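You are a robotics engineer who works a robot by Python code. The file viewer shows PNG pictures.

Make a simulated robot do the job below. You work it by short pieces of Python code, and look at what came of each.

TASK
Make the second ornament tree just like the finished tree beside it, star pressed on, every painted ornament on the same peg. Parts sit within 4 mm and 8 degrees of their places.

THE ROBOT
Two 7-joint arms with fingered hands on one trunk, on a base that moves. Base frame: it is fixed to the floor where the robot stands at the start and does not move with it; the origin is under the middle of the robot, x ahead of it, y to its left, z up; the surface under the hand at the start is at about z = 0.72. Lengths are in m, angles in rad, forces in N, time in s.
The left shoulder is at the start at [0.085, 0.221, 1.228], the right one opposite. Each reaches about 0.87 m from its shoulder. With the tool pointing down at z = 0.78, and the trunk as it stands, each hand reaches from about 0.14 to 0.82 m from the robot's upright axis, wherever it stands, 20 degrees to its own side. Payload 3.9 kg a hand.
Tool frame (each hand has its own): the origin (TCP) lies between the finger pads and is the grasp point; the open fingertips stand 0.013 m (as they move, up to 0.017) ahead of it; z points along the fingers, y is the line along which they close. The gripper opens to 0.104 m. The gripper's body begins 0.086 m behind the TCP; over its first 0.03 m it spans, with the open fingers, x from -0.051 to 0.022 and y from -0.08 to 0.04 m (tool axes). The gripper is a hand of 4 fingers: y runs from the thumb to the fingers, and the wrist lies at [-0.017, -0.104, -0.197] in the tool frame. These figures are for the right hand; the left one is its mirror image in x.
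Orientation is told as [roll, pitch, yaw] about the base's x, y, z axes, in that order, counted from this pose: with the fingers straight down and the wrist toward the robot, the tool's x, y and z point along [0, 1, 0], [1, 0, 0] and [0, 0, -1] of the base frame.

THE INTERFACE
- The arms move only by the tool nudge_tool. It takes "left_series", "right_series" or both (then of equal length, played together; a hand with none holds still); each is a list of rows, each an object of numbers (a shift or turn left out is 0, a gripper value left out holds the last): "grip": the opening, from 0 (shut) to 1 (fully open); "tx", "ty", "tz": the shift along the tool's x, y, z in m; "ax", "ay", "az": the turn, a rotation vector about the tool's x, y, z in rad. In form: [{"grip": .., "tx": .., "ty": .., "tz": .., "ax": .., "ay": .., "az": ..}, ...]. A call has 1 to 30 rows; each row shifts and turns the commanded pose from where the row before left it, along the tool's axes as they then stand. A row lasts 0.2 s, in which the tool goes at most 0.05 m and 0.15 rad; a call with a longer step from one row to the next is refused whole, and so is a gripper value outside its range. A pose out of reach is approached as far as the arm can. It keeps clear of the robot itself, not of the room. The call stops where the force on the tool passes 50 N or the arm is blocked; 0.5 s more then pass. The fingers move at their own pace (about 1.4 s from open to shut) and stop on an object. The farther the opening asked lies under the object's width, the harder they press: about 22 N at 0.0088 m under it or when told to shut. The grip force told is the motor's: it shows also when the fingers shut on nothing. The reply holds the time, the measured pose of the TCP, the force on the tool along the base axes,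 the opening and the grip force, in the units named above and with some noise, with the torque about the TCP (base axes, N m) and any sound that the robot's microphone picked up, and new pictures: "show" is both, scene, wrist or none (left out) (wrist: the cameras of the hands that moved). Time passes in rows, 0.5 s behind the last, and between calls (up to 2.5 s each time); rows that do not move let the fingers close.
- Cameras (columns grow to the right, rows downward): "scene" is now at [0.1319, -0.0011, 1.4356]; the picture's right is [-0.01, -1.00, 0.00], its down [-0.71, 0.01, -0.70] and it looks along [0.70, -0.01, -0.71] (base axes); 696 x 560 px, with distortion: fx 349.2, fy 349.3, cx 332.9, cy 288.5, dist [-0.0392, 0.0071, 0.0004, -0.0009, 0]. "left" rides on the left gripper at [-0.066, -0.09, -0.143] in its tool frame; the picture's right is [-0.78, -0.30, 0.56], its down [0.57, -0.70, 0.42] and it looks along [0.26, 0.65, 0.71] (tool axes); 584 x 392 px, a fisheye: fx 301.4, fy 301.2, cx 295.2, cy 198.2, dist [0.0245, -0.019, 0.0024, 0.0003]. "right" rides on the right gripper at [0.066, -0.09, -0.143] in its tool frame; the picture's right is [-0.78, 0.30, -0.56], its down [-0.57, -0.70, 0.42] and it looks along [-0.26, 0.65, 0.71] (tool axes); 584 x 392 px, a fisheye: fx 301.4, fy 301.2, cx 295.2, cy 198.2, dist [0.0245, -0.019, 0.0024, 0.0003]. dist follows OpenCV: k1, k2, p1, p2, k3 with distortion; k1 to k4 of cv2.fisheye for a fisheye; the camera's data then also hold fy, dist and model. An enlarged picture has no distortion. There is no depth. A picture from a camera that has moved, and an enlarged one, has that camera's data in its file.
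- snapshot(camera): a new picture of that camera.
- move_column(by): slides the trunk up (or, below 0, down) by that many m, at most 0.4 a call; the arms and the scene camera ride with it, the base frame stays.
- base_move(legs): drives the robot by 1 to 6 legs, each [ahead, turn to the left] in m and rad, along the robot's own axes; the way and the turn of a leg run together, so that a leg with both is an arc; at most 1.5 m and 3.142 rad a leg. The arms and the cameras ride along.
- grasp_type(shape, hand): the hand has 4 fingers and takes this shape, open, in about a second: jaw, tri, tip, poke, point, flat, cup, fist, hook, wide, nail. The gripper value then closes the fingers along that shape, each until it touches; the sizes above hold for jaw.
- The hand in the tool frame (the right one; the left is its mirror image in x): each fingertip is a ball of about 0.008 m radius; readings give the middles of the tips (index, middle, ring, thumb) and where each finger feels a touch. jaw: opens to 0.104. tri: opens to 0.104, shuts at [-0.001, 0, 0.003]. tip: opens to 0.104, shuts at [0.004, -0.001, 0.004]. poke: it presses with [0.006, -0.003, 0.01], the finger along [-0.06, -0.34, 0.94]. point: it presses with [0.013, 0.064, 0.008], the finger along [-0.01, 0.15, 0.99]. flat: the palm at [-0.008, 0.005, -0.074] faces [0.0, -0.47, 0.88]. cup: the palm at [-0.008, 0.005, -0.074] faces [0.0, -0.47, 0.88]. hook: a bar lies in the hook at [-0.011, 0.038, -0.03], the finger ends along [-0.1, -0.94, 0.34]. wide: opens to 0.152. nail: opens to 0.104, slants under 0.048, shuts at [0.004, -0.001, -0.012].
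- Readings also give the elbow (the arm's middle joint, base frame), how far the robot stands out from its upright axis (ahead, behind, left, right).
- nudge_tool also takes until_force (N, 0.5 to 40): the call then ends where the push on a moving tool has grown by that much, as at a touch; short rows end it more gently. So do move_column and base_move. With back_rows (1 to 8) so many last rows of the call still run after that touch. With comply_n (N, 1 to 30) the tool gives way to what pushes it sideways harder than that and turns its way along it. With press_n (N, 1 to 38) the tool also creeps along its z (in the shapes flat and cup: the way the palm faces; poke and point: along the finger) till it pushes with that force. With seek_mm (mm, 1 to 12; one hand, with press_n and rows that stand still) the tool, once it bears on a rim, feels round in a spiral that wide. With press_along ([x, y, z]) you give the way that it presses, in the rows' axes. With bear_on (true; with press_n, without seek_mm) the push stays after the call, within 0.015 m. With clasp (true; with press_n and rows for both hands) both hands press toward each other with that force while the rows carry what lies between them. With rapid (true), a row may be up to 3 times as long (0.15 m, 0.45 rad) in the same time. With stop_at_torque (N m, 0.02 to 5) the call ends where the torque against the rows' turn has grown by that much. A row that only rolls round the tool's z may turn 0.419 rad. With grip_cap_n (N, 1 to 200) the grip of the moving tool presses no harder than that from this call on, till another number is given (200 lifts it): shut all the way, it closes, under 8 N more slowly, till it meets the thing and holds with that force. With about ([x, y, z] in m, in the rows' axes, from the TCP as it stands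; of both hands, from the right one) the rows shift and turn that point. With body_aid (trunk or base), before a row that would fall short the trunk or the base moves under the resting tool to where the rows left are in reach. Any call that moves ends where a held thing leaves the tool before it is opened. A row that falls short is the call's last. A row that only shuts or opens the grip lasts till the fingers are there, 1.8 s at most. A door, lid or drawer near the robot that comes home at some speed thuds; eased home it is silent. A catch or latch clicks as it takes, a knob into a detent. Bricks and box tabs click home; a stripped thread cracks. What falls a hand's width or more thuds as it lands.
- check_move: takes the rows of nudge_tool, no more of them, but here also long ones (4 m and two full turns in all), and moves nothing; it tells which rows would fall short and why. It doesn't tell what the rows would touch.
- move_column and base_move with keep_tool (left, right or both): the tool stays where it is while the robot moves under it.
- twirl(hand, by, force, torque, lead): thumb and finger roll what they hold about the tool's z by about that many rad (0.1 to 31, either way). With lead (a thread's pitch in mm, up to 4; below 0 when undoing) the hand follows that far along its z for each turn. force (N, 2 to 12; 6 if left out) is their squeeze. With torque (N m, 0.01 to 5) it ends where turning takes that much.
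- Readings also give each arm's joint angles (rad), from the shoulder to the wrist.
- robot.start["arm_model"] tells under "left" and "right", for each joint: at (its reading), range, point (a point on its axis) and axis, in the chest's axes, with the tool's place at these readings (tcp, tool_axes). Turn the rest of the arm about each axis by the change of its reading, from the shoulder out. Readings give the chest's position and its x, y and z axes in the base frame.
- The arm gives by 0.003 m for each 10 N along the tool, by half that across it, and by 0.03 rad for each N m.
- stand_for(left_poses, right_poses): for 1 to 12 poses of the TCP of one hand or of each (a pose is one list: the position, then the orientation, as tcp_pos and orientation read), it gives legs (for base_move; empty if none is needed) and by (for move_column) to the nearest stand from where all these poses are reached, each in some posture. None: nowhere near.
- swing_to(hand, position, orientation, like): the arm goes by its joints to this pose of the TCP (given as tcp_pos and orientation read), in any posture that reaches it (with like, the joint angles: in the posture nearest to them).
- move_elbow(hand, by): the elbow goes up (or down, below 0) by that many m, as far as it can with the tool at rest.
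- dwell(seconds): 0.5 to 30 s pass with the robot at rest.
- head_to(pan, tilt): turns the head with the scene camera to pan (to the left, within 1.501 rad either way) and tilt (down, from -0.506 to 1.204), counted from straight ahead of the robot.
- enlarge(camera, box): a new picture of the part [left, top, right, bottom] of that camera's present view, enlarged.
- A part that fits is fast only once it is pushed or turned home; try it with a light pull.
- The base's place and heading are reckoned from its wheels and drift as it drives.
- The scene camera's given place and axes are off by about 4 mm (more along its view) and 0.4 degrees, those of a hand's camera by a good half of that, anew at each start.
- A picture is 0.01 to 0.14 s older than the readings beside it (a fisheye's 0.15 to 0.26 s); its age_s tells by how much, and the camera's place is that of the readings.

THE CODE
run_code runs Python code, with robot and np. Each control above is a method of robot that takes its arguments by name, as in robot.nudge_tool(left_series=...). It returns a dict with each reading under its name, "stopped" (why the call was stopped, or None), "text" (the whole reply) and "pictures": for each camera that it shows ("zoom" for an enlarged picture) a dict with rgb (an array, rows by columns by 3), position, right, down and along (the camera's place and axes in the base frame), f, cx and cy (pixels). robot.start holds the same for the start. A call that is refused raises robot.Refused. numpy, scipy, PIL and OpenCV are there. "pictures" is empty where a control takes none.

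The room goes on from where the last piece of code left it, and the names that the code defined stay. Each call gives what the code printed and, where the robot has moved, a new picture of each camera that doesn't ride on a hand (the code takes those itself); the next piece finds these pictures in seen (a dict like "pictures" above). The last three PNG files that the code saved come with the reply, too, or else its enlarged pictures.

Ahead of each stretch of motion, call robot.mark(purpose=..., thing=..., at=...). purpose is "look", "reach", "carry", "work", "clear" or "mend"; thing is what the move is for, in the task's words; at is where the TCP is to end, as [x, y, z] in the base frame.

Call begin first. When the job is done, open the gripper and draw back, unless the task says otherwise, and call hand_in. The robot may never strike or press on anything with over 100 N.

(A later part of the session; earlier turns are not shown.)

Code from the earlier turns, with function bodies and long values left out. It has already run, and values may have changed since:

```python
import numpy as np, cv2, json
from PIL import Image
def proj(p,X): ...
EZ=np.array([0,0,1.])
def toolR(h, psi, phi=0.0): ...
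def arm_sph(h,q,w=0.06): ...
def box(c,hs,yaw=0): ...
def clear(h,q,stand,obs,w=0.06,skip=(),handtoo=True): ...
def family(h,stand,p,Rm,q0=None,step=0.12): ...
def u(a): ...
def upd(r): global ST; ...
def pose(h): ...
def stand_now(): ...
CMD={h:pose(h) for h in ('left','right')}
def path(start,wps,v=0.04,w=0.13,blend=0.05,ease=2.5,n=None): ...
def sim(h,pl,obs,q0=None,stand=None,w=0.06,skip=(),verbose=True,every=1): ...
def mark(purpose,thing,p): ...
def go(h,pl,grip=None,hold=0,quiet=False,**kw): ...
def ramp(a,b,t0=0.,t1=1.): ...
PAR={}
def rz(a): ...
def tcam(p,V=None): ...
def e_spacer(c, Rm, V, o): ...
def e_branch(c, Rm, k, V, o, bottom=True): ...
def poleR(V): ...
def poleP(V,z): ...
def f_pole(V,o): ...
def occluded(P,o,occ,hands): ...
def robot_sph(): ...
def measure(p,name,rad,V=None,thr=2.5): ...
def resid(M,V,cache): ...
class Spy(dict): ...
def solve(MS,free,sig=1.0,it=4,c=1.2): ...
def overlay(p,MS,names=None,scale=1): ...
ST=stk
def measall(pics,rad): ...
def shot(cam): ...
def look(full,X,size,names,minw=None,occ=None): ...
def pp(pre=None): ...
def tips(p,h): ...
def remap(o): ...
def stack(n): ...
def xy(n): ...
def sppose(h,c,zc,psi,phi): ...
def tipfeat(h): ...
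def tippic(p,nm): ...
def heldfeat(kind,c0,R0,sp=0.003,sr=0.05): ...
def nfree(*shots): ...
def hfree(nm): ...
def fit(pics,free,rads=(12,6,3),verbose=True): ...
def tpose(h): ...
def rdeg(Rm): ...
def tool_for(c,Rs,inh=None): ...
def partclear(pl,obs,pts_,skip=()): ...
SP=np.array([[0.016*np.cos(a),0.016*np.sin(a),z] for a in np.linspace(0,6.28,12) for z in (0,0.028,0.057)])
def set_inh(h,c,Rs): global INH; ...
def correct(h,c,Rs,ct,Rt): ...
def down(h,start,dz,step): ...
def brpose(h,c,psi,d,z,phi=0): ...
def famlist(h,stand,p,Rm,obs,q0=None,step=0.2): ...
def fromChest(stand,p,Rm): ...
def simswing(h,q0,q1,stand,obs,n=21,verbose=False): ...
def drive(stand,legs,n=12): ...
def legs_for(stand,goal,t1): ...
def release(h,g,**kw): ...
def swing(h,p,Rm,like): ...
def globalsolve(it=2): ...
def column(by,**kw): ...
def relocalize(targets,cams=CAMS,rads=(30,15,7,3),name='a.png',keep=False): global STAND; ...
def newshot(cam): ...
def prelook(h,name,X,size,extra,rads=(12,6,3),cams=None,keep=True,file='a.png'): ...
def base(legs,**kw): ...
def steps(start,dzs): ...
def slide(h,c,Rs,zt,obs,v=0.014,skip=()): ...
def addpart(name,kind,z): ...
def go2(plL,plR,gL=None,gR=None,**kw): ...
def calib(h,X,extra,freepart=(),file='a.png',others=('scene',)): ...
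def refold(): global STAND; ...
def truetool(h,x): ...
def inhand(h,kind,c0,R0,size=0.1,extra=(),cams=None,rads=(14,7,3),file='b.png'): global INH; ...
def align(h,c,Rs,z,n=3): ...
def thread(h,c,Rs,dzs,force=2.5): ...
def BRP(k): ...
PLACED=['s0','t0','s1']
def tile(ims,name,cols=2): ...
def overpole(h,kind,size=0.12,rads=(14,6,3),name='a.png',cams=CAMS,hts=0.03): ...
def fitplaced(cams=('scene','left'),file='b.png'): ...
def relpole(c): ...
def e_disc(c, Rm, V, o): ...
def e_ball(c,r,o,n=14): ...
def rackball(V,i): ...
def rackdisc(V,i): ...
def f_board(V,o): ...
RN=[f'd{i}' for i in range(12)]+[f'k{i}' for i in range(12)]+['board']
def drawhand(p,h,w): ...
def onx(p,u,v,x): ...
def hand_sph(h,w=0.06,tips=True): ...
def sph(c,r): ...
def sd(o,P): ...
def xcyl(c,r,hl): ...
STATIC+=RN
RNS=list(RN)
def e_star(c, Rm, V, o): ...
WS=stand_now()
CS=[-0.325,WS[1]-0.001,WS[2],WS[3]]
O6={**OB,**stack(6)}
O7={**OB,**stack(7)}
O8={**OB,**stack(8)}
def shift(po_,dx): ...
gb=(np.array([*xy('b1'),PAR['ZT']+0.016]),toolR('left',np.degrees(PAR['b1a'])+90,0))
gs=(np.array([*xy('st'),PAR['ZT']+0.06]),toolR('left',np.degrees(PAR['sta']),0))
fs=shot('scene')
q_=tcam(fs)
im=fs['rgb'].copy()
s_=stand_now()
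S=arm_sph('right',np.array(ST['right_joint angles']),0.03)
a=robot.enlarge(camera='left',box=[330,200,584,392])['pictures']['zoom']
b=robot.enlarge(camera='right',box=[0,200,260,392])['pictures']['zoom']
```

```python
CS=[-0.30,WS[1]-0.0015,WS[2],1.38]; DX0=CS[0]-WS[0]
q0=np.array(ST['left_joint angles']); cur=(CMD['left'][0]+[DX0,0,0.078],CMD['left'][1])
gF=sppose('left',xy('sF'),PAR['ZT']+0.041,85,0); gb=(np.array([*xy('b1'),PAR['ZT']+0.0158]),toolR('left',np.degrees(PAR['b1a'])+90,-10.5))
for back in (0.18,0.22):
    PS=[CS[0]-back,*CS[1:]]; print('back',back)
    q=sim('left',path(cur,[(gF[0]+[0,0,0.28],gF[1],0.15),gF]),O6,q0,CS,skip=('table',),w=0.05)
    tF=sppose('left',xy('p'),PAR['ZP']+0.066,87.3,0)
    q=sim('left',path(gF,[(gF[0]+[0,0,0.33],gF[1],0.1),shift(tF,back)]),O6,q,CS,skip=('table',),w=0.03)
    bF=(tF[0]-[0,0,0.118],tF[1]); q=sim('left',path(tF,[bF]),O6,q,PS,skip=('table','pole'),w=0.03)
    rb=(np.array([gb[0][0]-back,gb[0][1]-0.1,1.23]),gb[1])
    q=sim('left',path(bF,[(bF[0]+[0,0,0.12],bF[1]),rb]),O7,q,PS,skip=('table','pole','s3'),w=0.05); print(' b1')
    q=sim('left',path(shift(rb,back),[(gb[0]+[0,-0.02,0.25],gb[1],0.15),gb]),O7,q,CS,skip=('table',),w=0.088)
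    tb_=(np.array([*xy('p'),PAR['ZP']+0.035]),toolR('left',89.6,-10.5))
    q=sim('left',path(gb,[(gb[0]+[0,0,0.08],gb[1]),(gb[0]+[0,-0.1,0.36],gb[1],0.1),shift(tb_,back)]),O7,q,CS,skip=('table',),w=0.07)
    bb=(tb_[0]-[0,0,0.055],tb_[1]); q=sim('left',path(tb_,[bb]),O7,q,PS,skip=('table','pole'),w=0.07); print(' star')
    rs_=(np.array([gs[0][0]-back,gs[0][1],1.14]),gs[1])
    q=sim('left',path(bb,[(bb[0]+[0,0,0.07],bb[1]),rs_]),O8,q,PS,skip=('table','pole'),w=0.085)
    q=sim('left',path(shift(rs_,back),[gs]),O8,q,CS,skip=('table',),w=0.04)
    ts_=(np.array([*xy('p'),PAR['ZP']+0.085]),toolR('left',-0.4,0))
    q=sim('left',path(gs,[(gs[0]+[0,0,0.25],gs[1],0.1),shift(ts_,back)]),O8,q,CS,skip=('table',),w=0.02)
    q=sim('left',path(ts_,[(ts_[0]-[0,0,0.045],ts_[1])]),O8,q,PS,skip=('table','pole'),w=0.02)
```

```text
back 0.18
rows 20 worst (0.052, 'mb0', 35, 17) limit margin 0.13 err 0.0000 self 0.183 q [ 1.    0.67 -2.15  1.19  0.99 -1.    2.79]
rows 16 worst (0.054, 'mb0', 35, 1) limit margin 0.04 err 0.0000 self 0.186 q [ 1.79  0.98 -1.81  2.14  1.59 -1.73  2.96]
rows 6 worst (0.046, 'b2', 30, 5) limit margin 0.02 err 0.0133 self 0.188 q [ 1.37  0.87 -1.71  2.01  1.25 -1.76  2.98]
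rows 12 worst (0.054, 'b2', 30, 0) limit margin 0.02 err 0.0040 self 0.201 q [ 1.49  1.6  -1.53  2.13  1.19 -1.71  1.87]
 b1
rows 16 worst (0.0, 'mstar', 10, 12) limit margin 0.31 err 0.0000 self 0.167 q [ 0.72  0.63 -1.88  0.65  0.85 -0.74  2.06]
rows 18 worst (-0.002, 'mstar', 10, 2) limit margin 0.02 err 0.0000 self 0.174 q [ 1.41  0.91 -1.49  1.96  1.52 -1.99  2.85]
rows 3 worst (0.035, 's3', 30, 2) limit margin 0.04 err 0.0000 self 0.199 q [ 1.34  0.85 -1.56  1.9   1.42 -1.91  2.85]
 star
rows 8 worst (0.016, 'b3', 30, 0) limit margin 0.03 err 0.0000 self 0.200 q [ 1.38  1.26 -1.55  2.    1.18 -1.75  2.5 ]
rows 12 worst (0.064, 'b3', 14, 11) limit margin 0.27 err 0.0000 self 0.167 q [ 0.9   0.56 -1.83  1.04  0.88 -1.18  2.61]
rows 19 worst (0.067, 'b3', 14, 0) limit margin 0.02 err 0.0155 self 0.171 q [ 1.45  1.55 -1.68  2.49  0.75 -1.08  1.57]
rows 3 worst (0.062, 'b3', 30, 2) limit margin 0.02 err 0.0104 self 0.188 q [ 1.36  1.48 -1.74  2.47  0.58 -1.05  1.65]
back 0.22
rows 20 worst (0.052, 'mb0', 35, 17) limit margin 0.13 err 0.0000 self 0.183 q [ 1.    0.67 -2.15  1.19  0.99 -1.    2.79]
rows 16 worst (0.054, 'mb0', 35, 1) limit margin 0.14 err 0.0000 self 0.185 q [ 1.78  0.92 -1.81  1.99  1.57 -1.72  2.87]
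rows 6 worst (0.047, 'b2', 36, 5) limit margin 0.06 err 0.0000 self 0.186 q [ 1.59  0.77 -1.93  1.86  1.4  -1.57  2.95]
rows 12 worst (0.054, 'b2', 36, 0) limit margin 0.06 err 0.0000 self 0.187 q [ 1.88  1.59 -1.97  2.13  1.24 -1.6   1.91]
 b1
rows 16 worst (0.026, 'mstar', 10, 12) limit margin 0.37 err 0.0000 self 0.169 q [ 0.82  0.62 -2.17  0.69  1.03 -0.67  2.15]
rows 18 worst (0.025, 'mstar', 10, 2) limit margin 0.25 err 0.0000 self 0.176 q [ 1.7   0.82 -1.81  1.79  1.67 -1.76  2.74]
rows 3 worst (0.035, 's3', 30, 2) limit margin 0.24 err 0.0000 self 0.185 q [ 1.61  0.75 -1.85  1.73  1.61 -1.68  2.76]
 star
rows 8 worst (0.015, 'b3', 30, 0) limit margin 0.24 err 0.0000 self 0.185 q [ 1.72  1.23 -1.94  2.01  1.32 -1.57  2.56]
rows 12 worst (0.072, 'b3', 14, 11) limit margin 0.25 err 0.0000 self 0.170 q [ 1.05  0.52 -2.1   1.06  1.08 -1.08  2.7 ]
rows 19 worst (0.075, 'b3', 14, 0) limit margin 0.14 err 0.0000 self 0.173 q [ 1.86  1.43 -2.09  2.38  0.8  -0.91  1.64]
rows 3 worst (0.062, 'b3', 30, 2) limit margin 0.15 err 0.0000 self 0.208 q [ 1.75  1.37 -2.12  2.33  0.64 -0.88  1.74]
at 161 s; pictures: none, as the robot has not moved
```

```python
parkR=(np.array([-0.04,-0.29,1.13]),toolR('right',15,0))
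mark('clear','two-peg branch',parkR[0])
release('right',0.5)
p0,R0_=CMD['right']
plR=path(CMD['right'],[(p0+[0,-0.012,0.05],R0_,0.025),parkR],ease=3); sim('right',plR,O6,skip=('table','b2'),w=0.05)
r=go('right',plR)
fr_=addpart('t2',2,PAR['s2z']+PAR['hs']); PLACED.append('t2'); fitplaced(('scene','left','right'))
gF=sppose('left',xy('sF'),PAR['ZT']+0.041,78,0)
mark('reach','fourth spacer',gF[0])
r=column(0.078)
s_=stand_now(); print(min(clear('right',np.array(ST['right_joint angles']),[s_[0]+d,*s_[1:]],O6,0.1) for d in np.linspace(0,0.23,8)),min(clear('left',np.array(ST['left_joint angles']),[s_[0]+d,*s_[1:]],O6,0.1) for d in np.linspace(0,0.23,8)))
r=base([[-0.30-s_[0],0]])
r=upd(robot.grasp_type(shape='tri',hand='left'))
TG=[(poleP(PAR,0.9),0.4),((0.22,0.23,0.75),0.3),((0.116,-0.34,0.9),0.35),((-0.02,0.3,0.9),0.35)]
STATIC+=['star']+RNS
pics,M=relocalize(TG,name='a.png')
```

```text
right p [ 0.0083 -0.0551  0.9888] dp mm [ 1.3  0.2 -0.6] dR deg [-0.16 -0.27 -0.09] F [ 0.  -0.2  0.1] w 0.0522 grip 0.1 q [1.182, 0.433, -1.464, 1.775, 0.504, -1.414, 1.714]
  > left_mean force: [-0.15, 0.18, -0.18]
  > right_mean force: [0.17, 0.27, 0.25]
rows 11 worst (0.038, 'pole', 25, 0) limit margin 0.03 err 0.0000 self 0.168 q [ 1.07  1.44 -1.09  2.49  0.95 -1.15  1.18]
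right p [-0.0402 -0.2884  1.13  ] dp mm [-0.2  1.6  0. ] dR deg [ 0.01  0.18 -0.28] F [ 0.8 -0.2  0.6] w 0.0528 grip 0.0 q [1.084, 1.443, -1.093, 2.492, 0.96, -1.159, 1.194]
fit med 0.26 n 2250
s0x=7.7 s0y=3.1 s0z=769.6 s0a=-0.64d t0x=7.9 t0y=3.5 t0z=825.7 t0a=-0.46d s1x=6.8 s1y=3.8 s1z=844.6 s1a=-0.82d t1x=7.1 t1y=3.9 t1z=899.9 t1a=-0.41d s2x=7.1 s2y=3.8 s2z=918.4 s2a=-0.40d t2x=7.4 t2y=3.7 t2z=973.9 t2a=-0.35d
left p [-0.0223  0.2067  1.3279] dp mm [-1.3 -2.7 -0.1] dR deg [ 0.29 -0.29 -0.08] F [-0.  -0.2 -0.3] w 0.0519 grip 0.1 q [2.053, 2.066, -1.843, 2.279, 1.51, -1.091, 0.654]
right p [-0.0404 -0.2883  1.206 ] dp mm [-0.4  1.7 -2. ] dR deg [ 0.01  0.18 -0.28] F [-0.4 -0.3 -0.2] w 0.0528 grip 0.0 q [1.075, 1.44, -1.087, 2.491, 0.955, -1.162, 1.194]
(0.192, 'rack', 30) (0.11, 'wallL', 7)
left p [0.2058 0.205  1.3275] dp mm [0. 0. 0.] dR deg [0. 0. 0.] F [ 0.3  0.7 -0.9] w 0.0519 grip 0.0 q [2.053, 2.065, -1.841, 2.278, 1.511, -1.091, 0.654]
right p [ 0.1874 -0.2898  1.2069] dp mm [0. 0. 0.] dR deg [0. 0. 0.] F [ 0.2 -0.1 -0.3] w 0.0528 grip 0.0 q [1.077, 1.44, -1.087, 2.491, 0.956, -1.162, 1.192]
[-0.3012 -0.1607 -0.0084  1.3781]
fit med 0.42 n 3352
drift [np.float64(-0.5), np.float64(1.0), np.float64(0.3)] [array([ 0. ,  0.1, -0.4, -0. ,  0. ,  0.1]), array([-0.2,  0.5,  0.1, -1.7,  0.5,  1.5]), array([ 0.4,  0.2,  0.8,  0.4,  1.5, -0.4])]
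stand [-0.3017 -0.1597 -0.008   1.3785]
at 170 s; pictures: scene, b.png, a.png
```

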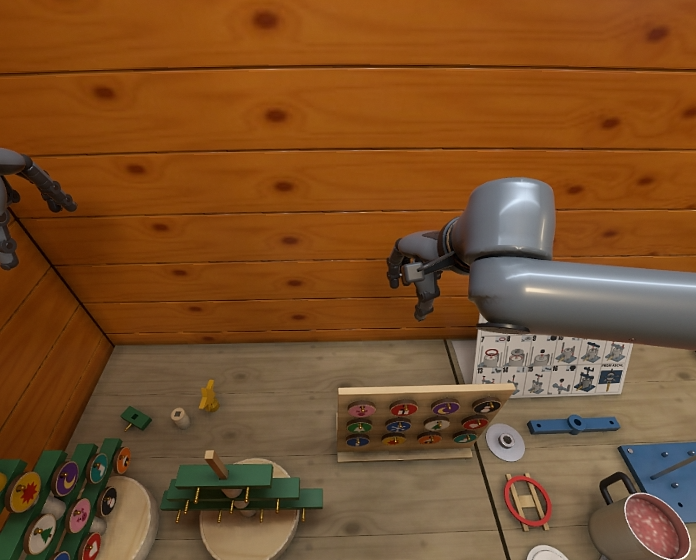

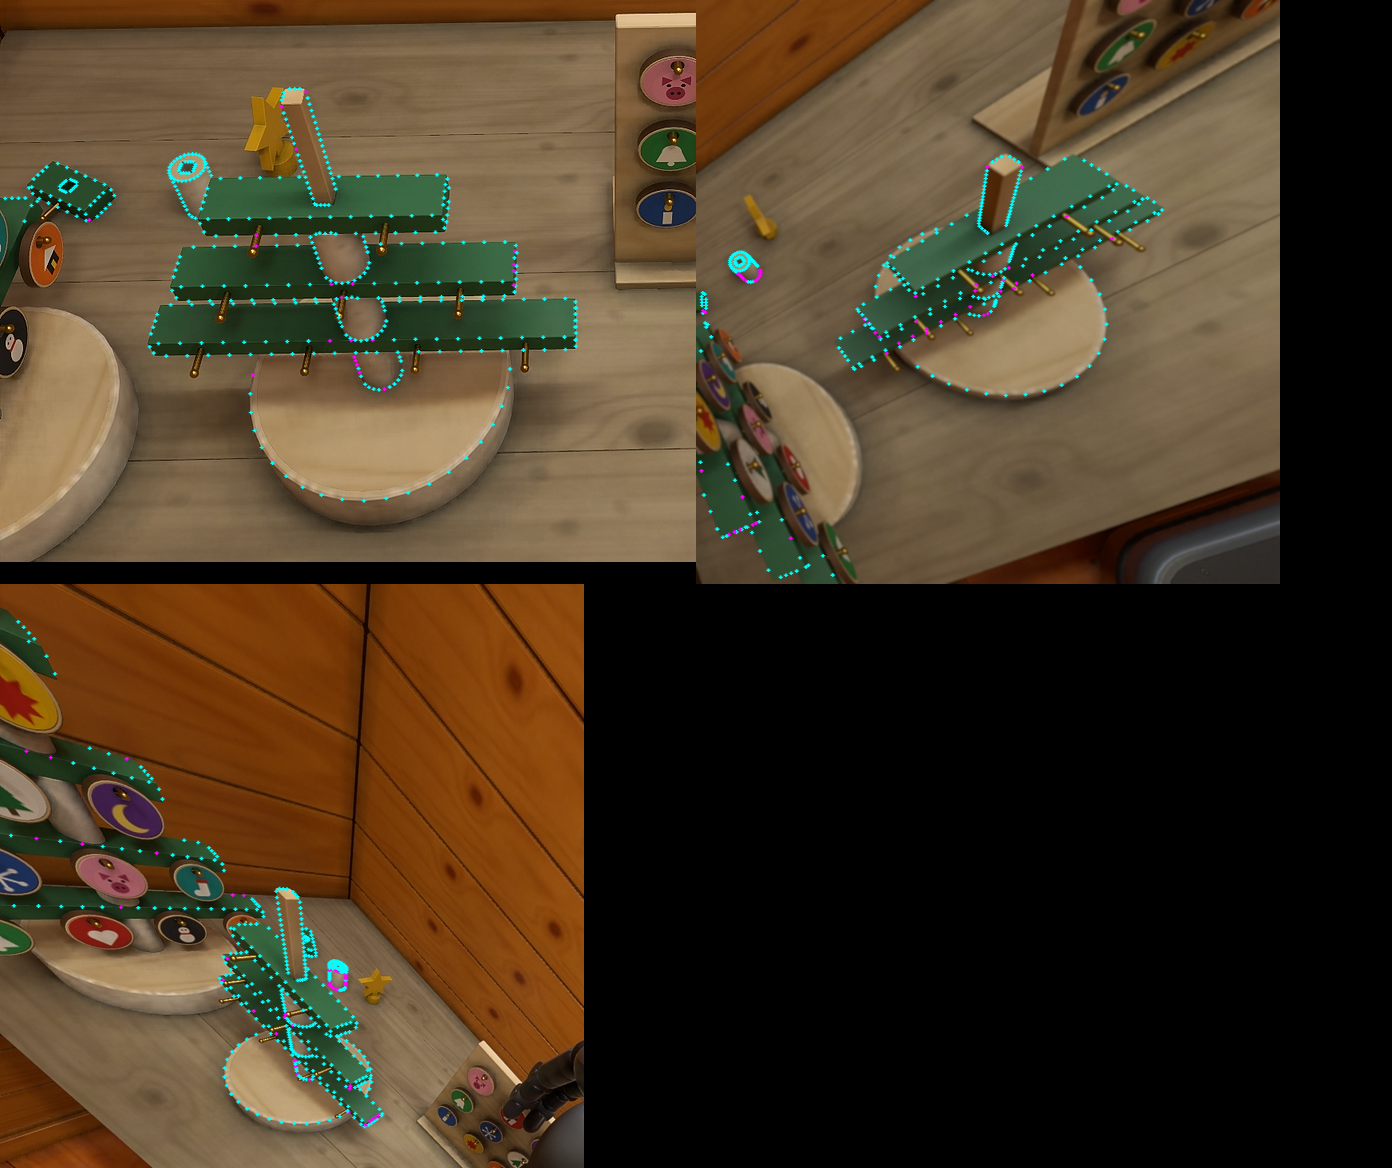

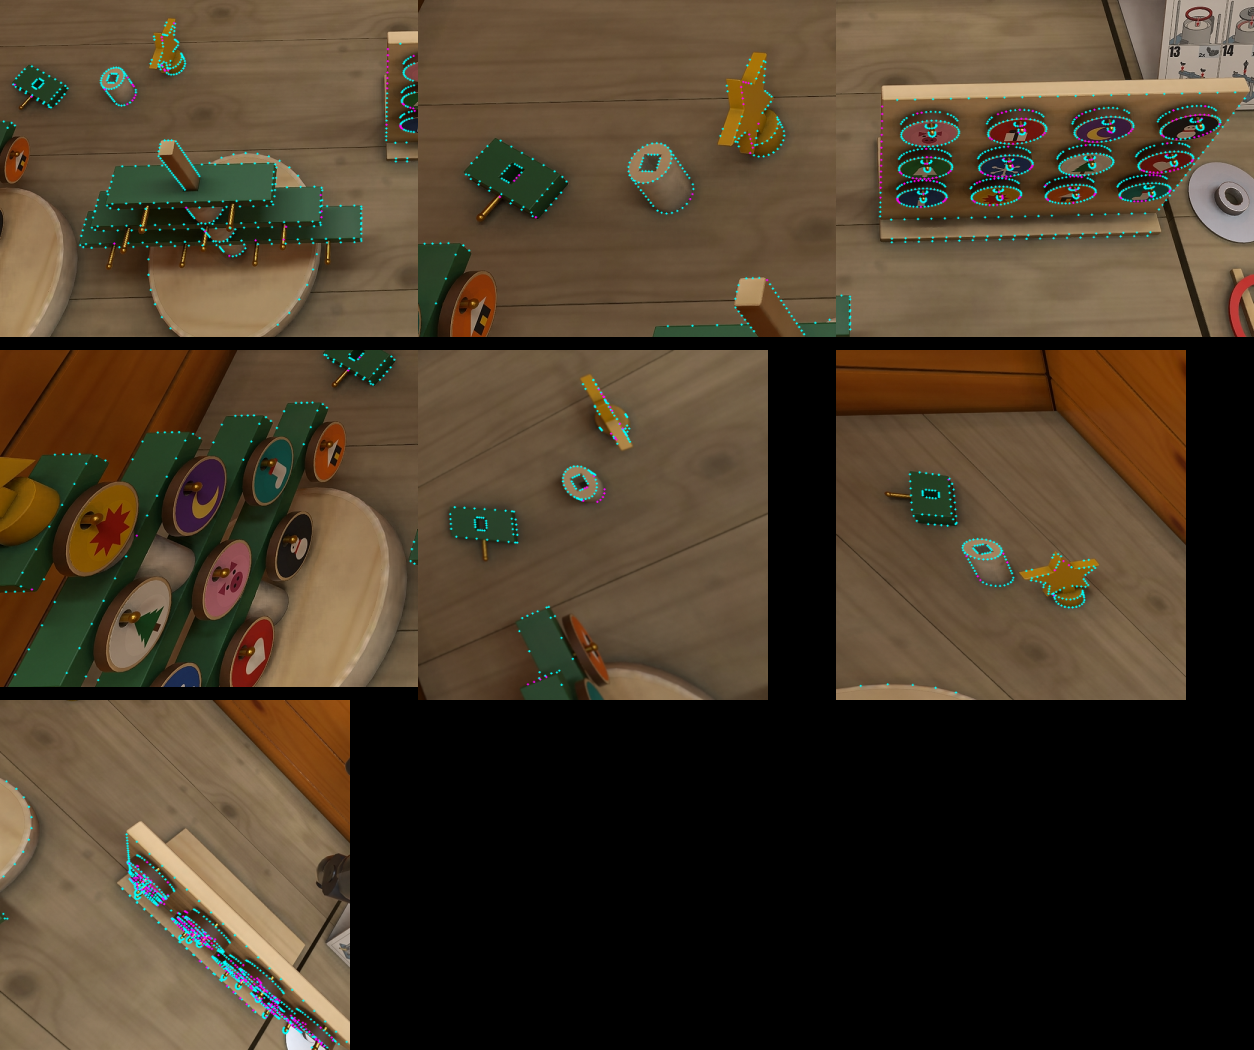

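```python
STATIC[:]=[s_ for s_ in STATIC if s_ not in RN]
LO={'lstar':box((*xy('st'),PAR['ZT']+0.058),(0.006,0.039,0.016),np.degrees(PAR['sta'])),'lstar2':box((*xy('st'),PAR['ZT']+0.05),(0.016,0.016,0.05),np.degrees(PAR['sta'])),'lb1':box((*xy('b1'),PAR['ZT']+0.009),(0.016,0.036,0.009),np.degrees(PAR['b1a']))}
for psi in (78,68,60):
    gF=sppose('left',xy('sF'),PAR['ZT']+0.043,psi,0); pre=(gF[0]+[0,0,0.06],gF[1])
    pl=path(CMD['left'],[(gF[0]+[0,0,0.25],gF[1],0.15),pre],ease=3.5,v=0.036); q=sim('left',pl,O6,skip=('table',),w=0.05); q=sim('left',path(pre,[gF],v=0.01),LO,q,skip=('table',),w=0.048); print(clear('left',q,stand_now(),O6,0.048,skip=('table',)))
```

```text
rows 19 worst (0.057, 'b2', 20, 18) limit margin 0.12 err 0.0000 self 0.202 q [ 1.13  0.88 -2.15  1.51  0.86 -1.07  2.78]
rows 9 worst (0.009, 'lstar', 39, 6) limit margin 0.22 err 0.0000 self 0.187 q [ 1.    0.72 -2.15  1.24  0.87 -0.98  2.77]
(0.052, 'b2', 17)
rows 18 worst (0.047, 'b2', 20, 17) limit margin 0.13 err 0.0000 self 0.205 q [ 1.12  0.92 -2.17  1.55  0.7  -1.02  2.73]
rows 9 worst (0.016, 'lstar', 39, 6) limit margin 0.26 err 0.0000 self 0.191 q [ 0.99  0.76 -2.17  1.29  0.71 -0.93  2.74]
(0.042, 'b1', 20)
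rows 18 worst (0.046, 'b2', 20, 17) limit margin 0.13 err 0.0000 self 0.208 q [ 1.11  0.96 -2.19  1.57  0.57 -0.97  2.69]
rows 9 worst (0.021, 'lstar', 39, 6) limit margin 0.29 err 0.0000 self 0.194 q [ 0.98  0.8  -2.19  1.31  0.57 -0.88  2.71]
(0.034, 'b1', 20)
at 170 s; pictures: none, as the robot has not moved
```

```python
psi=68
gF=sppose('left',xy('sF'),PAR['ZT']+0.043,psi,0); pre=(gF[0]+[0,0,0.06],gF[1])
pl=path(CMD['left'],[(gF[0]+[0,0,0.25],gF[1],0.15),pre],ease=3.5,v=0.036)
r=go('left',pl,grip=ramp(1,0.47,0.1,0.7)); print(clear('left',np.array(ST['left_joint angles']),stand_now(),O6,0.048,skip=('table',)))
EXT=[((0.22,0.3,0.73),0.2),((0.255,0.14,0.77),0.13),(poleP(PAR,0.9),0.4)]
Pt,Rt=prelook('left','sF',(*xy('sF'),0.76),0.1,EXT,cams=['left','right','scene'],keep=False)
```

```text
left p [0.2117 0.2028 0.8261] dp mm [ 0.5 -0.9 -0.1] dR deg [-0.08  0.1  -0.09] F [ 0.8 -0.1  0. ] w 0.0488 grip 0.0 q [1.021, 0.949, -2.039, 1.529, 0.649, -1.063, 2.662]
(0.044, 'mstar', 10)
fit med 0.43 n 1193
   left [ 0.1  1.7  0.9 -1.6  0.  -0.5]
   right [ 0.1  0.2  0.7 -0.   2.2 -0.7]
   scene [ 0.4  0.1  0.1  0.3 -0.5 -0.1]
true tool - cmd mm [-0.9 -1.2 -1.7] [-0.14  0.13 -0.02]
at 176 s; pictures: scene, a.png
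```

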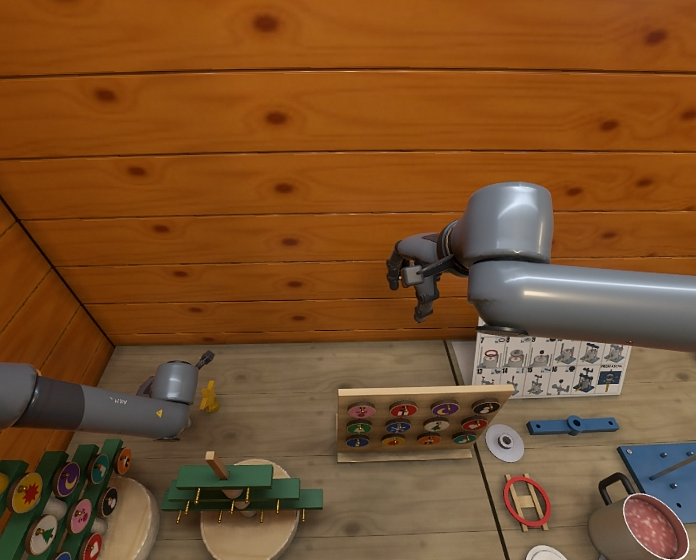

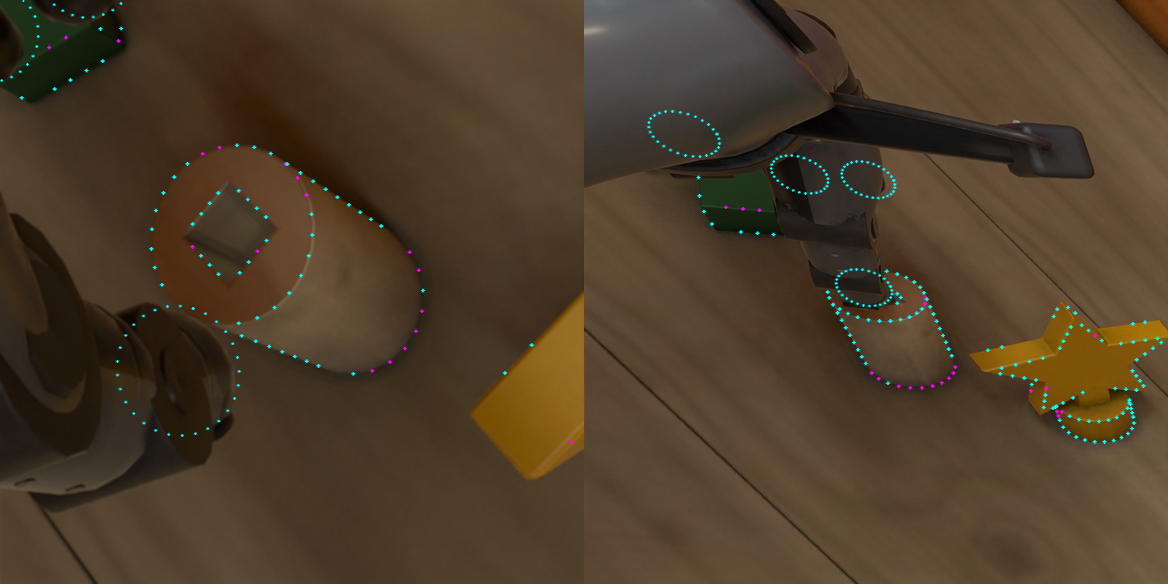

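```python
CMD['left']=(0.7*Pt+0.3*pose('left')[0],Rt); gF=(gF[0]+0.0005*gF[1][:,1],gF[1])
r=go('left',path(CMD['left'],[gF],v=0.015,ease=2))
Pt,Rt=prelook('left','sF',(*xy('sF'),0.76),0.1,EXT,cams=['left','right'],keep=False)
off=Rt.T@(np.array([*xy('sF'),PAR['ZT']+0.043])-Pt); print('axis in tool',off*1000)
d=Rt[:,0]*(off[0]-0.0005)+Rt[:,1]*(off[1]+0.0005)
if np.linalg.norm(d)<0.004:
    CMD['left']=(Pt,Rt)
    if np.linalg.norm(d)>0.0012: r=go('left',[(Pt+d,Rt,1)]*2,grip=lambda i,n,x:[0.42,0.0][i],grip_cap_n=7)
    else: r=release('left',0.0,grip_cap_n=7)
    STATIC.remove('sF')
    c,Rs=inhand('left','s',[*xy('sF'),PAR['ZT']],rz(PAR['sFa']),extra=EXT,cams=('left','right'))
    back=0.225
    top=tool_for(poleP(PAR,PAR['ZP']+0.022),poleR(PAR)); up=(top[0]+back*u(np.degrees(stand_now()[2])),top[1])
    p0,R0_=CMD['left']
    pl=path(CMD['left'],[(p0+[0,0,0.3],R0_,0.14),up],ease=3.5,v=0.036); q=sim('left',pl,O6,skip=('table',),w=0.03); print(partclear(pl,{**O6,**LO},SP,('table',)))
    s_=stand_now(); print(min(clear('left',q,[s_[0]-d_,*s_[1:]],O6,0.03) for d_ in np.linspace(0,back,10)))
```

```text
left p [0.2103 0.2043 0.7674] dp mm [-1.1  0.1  1.2] dR deg [-0.08  0.1  -0.09] F [ 0.5 -0.3  0.1] w 0.0488 grip 0.2 q [0.923, 0.801, -2.047, 1.293, 0.648, -0.972, 2.674]
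fit med 0.57 n 586
   left [-0.4  0.6  1.  -2.1 -0.4 -1. ]
   right [ 0.   0.2  0.8  0.2  1.7 -1.6]
true tool - cmd mm [-2.2  0.6  0.3] [-0.14  0.14  0.03]
axis in tool [-1.7203 -0.2137  4.0364]
left p [0.2127 0.2047 0.7683] dp mm [1.3 0.5 1.8] dR deg [ 0.05 -0.04 -0.12] F [ 0.2 -0.3  0.1] w 0.0252 grip 7.5 q [0.923, 0.796, -2.046, 1.283, 0.653, -0.969, 2.667]
  > left_touch: [[-0.0058, 0.0152, 0.0045], [0.008, 0.0148, 0.0039], -, [0.0014, -0.0152, 0.0027]]
fit med 0.44 n 416
moved [0.3 1.  1. ] [-1.84  0.59 -0.81]
INH [ 1.3 -1.  46.8]
rows 18 worst (0.042, 'mstar', 10, 2) limit margin 0.23 err 0.0000 self 0.194 q [ 1.63  0.98 -1.7   2.07  1.31 -1.78  2.65]
(0.0393, 'lstar', 2)
(0.078, 'pole', 30)
at 180 s; pictures: scene, a.png, b.png
```

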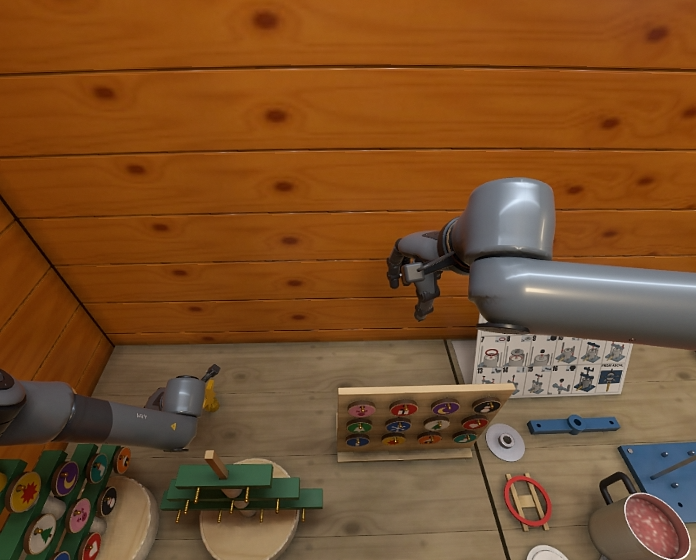

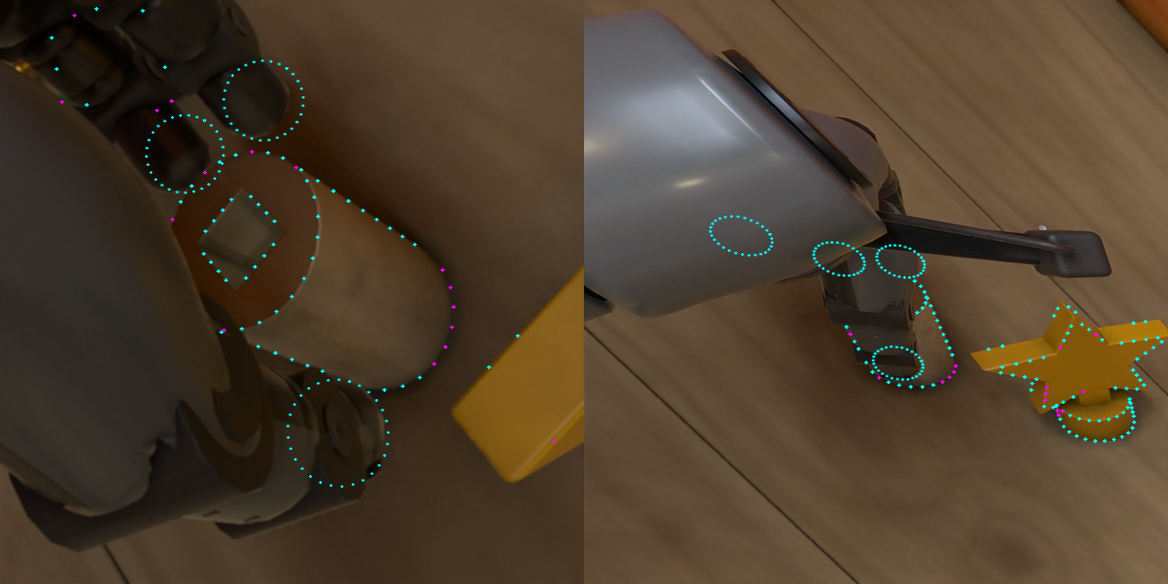

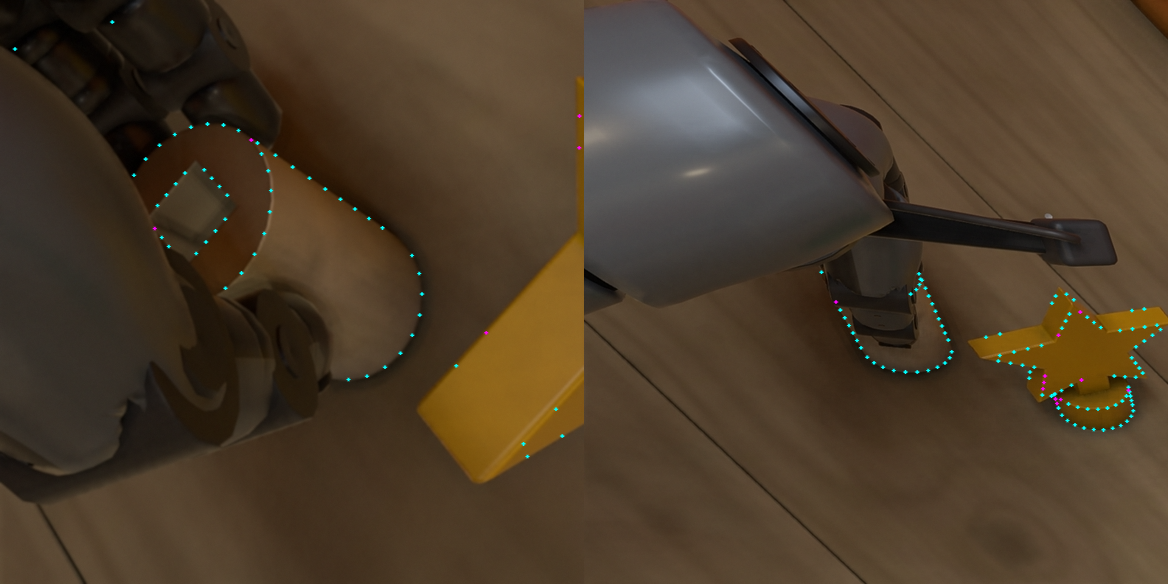

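```python
mark('carry','fourth spacer',tool_for(poleP(PAR,PAR['t2z']+PAR['tb']),poleR(PAR))[0])
r=go('left',pl)
r=base([[-back,0]])
r=go('left',path(CMD['left'],[(CMD['left'][0]-[0,0,0.011],CMD['left'][1])],n=3))
TG2=[(poleP(PAR,0.88),0.4),((0.22,0.23,0.75),0.3),((-0.02,0.3,0.9),0.35)]
pics,M=relocalize(TG2,name='b.png')
c,Rs,pics,M=overpole('left','s',rads=(22,12,6,3))
```

```text
left p [ 0.2347 -0.0024  1.1537] dp mm [ 0.9 -3.1  1.1] dR deg [-0.   -0.18 -0.01] F [0.5 0.4 0.3] w 0.0251 grip 6.8 q [1.632, 0.972, -1.695, 2.066, 1.306, -1.778, 2.651]
  > left_touch: [[-0.0064, 0.0149, 0.0039], [0.0079, 0.0149, 0.0037], -, [0.0006, -0.0152, 0.0031]]
left p [0.0102 0.0008 1.153 ] dp mm [0. 0. 0.] dR deg [0. 0. 0.] F [ 0.3 -0.4 -0.3] w 0.0251 grip 7.0 q [1.632, 0.974, -1.695, 2.068, 1.304, -1.777, 2.651]
right p [-0.0374 -0.287   1.209 ] dp mm [0. 0. 0.] dR deg [0. 0. 0.] F [-0.6  1.6 -0.9] w 0.0528 grip 0.1 q [1.075, 1.438, -1.089, 2.491, 0.951, -1.161, 1.194]
  > left_touch: [[-0.0059, 0.0154, 0.0042], [0.0076, 0.0151, 0.0043], -, [0.0006, -0.0152, 0.0034]]
[-0.5258 -0.1599 -0.0067  1.379 ]
left p [0.0101 0.0016 1.1423] dp mm [-0.1  0.8  0.3] dR deg [-0.  0.  0.] F [-0.3  0.2  0. ] w 0.0251 grip 7.1 q [1.613, 0.962, -1.707, 2.061, 1.285, -1.766, 2.662]
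  > left_touch: [[-0.006, 0.0151, 0.0042], [0.0081, 0.0153, 0.0039], -, [0.001, -0.0153, 0.0031]]
fit med 0.32 n 2033
drift [np.float64(1.5), np.float64(0.2), np.float64(-0.5)] [array([ 0.4, -0.1, -0.4, -0.9,  0.2, -0.1]), array([ 1. , -0. ,  1.8, -1.3, -0.8,  2.1]), array([-0. ,  0.6, -0.2, -1.7, -1.2, -0.3])]
stand [-0.524  -0.1594 -0.0072  1.379 ]
fit med 0.36 n 2569
part rel pole top mm [ 2.85 -1.31 10.82] rot deg [ 0.14 -0.16  0.44] sig [0.2, 0.2, 0.2, 1.8, 1.7, 17.2] pole moved [-0.1, -0.3]
at 187 s; pictures: scene, b.png, a.png
```

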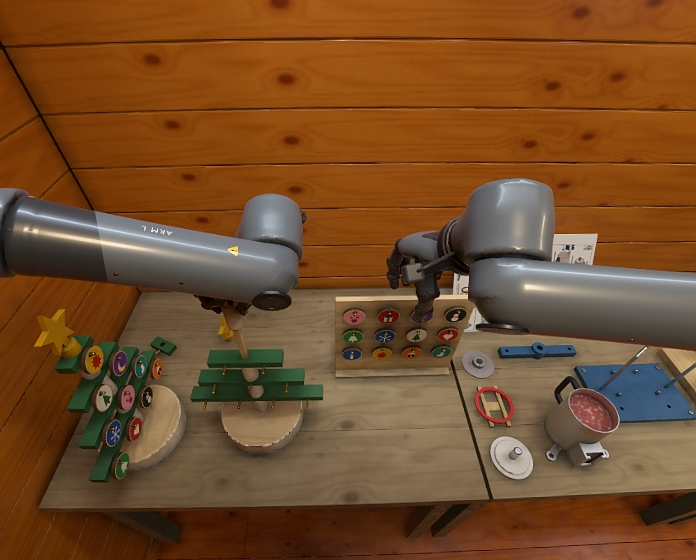

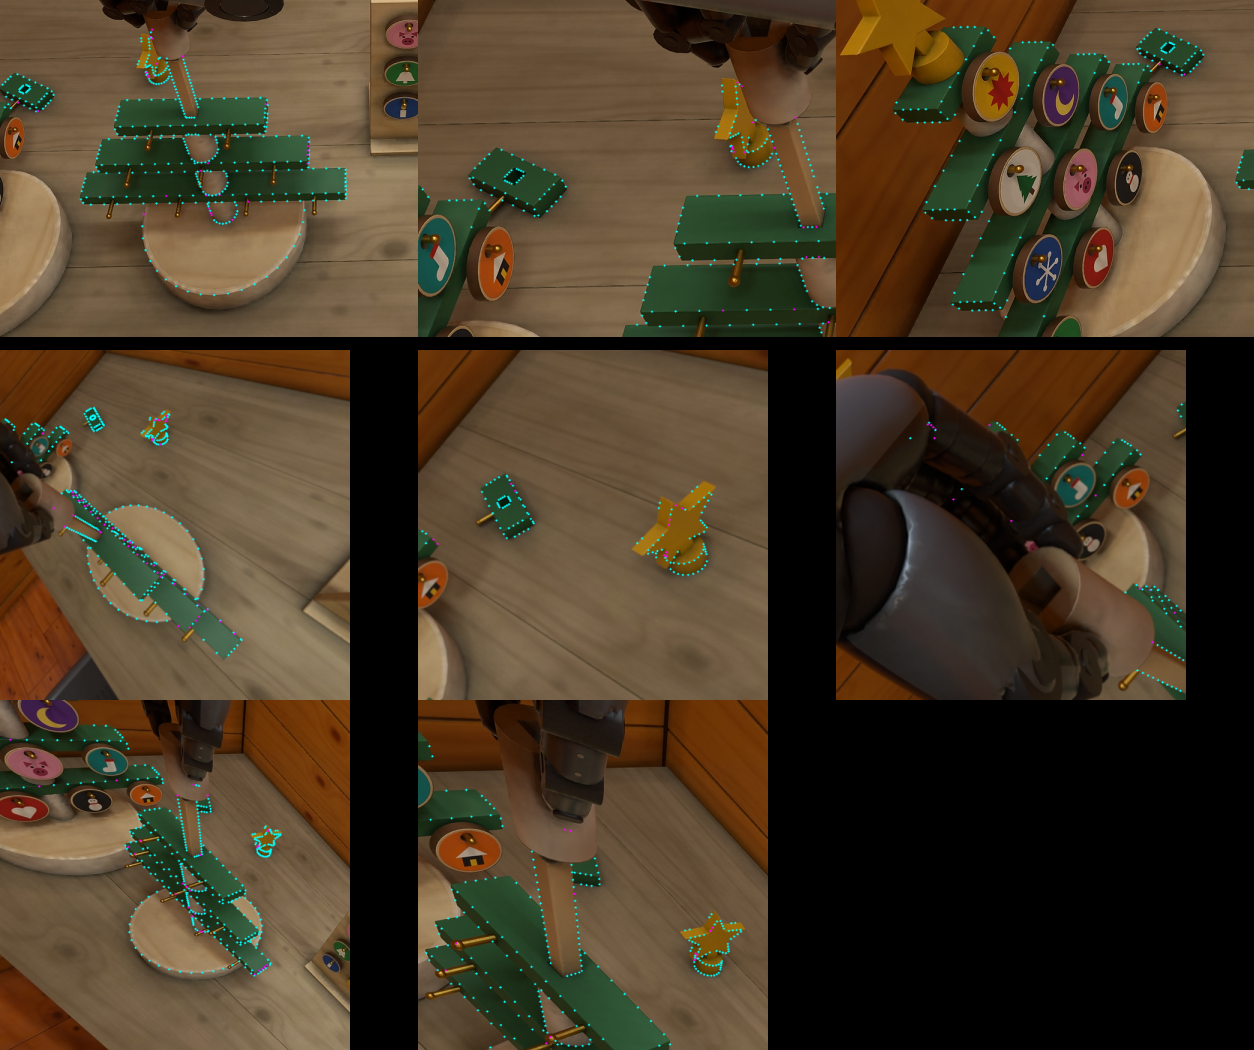

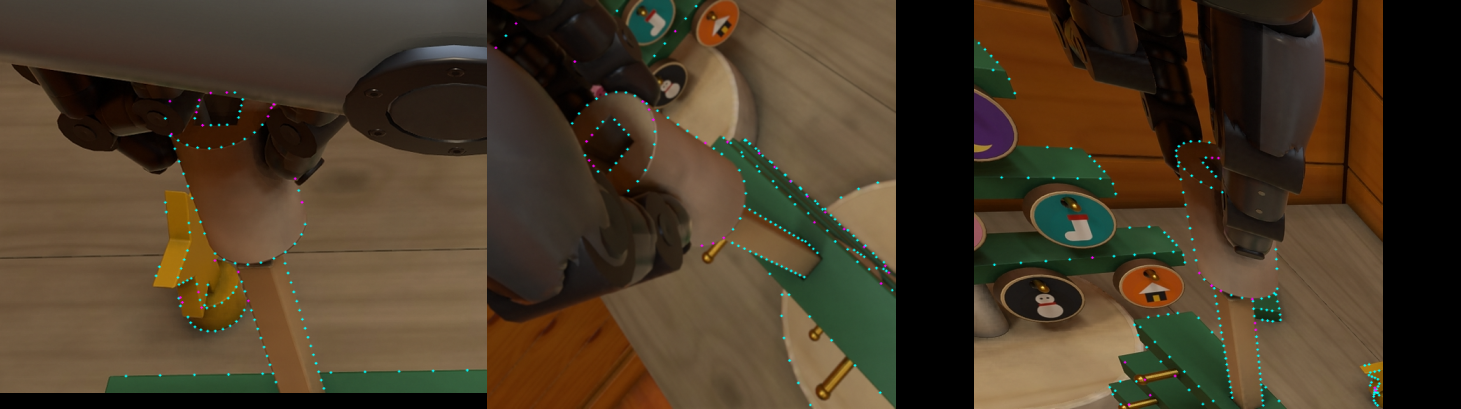

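```python
r=align('left',c,Rs,PAR['ZP']+0.003)
c,Rs,pics,M=overpole('left','s',rads=(10,5,3),name=None)
if np.abs(relpole(c)[:2]).max()<0.0012:
    r=thread('left',c,Rs,[0.0007,0.0013,0.0015,0.0015,0.002,0.003,0.004,0.004,0.003])
    c,Rs,pics,M=overpole('left','s',rads=(10,5,3),name='b.png')
    if not r['stopped'] and c[2]<PAR['ZP']-0.012:
        ztop=PAR['t2z']+PAR['tb']
        r=slide('left',c,Rs,ztop+0.0035,O6,skip=('b0','b1','pole'))
        c,Rs,pics,M=overpole('left','s',rads=(10,5,3)); print('gap',c[2]-ztop)
```

```text
left p [0.0094 0.0019 1.1345] dp mm [ 0.5 -1.3  0. ] dR deg [ 0.16 -0.1  -0.07] F [-0.5  0.3  0.5] w 0.0248 grip 6.8 q [1.6, 0.965, -1.716, 2.07, 1.265, -1.756, 2.665]
  > left_touch: [[-0.0059, 0.0137, 0.0038], [0.0081, 0.0136, 0.0027], -, [0.0016, -0.0169, 0.0028]]
fit med 0.37 n 2477
part rel pole top mm [-0.72  0.98  3.92] rot deg [ 2.11  0.42 -0.24] sig [0.2, 0.2, 0.2, 1.9, 1.7, 18.5] pole moved [0.5, 0.0]
left p [0.0095 0.0011 1.1152] dp mm [-0.1 -1.1  1.7] dR deg [ 0.16 -0.1  -0.07] F [0.4 0.2 0.6] w 0.0248 grip 7.1 q [1.566, 0.939, -1.737, 2.049, 1.227, -1.735, 2.683]
  > left_touch: [[-0.0062, 0.0141, 0.0035], [0.0082, 0.015, 0.0037], -, [0.0006, -0.0157, 0.0035]]
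fit med 0.38 n 2393
part rel pole top mm [ -0.14   0.48 -16.98] rot deg [ 2.44  0.11 -0.59] sig [0.2, 0.2, 0.3, 2.1, 1.8, 19.8] pole moved [0.0, 0.0]
rows 11 worst (0.053, 'b2', 36, 10) limit margin 0.27 err 0.0000 self 0.198 q [ 1.45  0.88 -1.81  1.97  1.12 -1.61  2.73]
left p [0.0116 0.0035 1.0411] dp mm [ 1.9 -0.2 -1. ] dR deg [ 0.35 -0.17 -0.38] F [-0.2  0.  -0.3] w 0.0236 grip 7.2 q [1.471, 0.883, -1.813, 1.977, 1.124, -1.613, 2.733]
  > left_touch: [[-0.0061, 0.0146, 0.0039], [0.0072, 0.0137, 0.0041], -, [0.0008, -0.0161, 0.003]]
fit med 0.37 n 2017
part rel pole top mm [  0.56  -0.33 -89.14] rot deg [-0.18  0.   -1.36] sig [0.2, 0.2, 0.3, 2.3, 1.8, 26.7] pole moved [0.1, 0.1]
gap 0.0027642974279667998
at 193 s; pictures: scene, b.png, a.png
```

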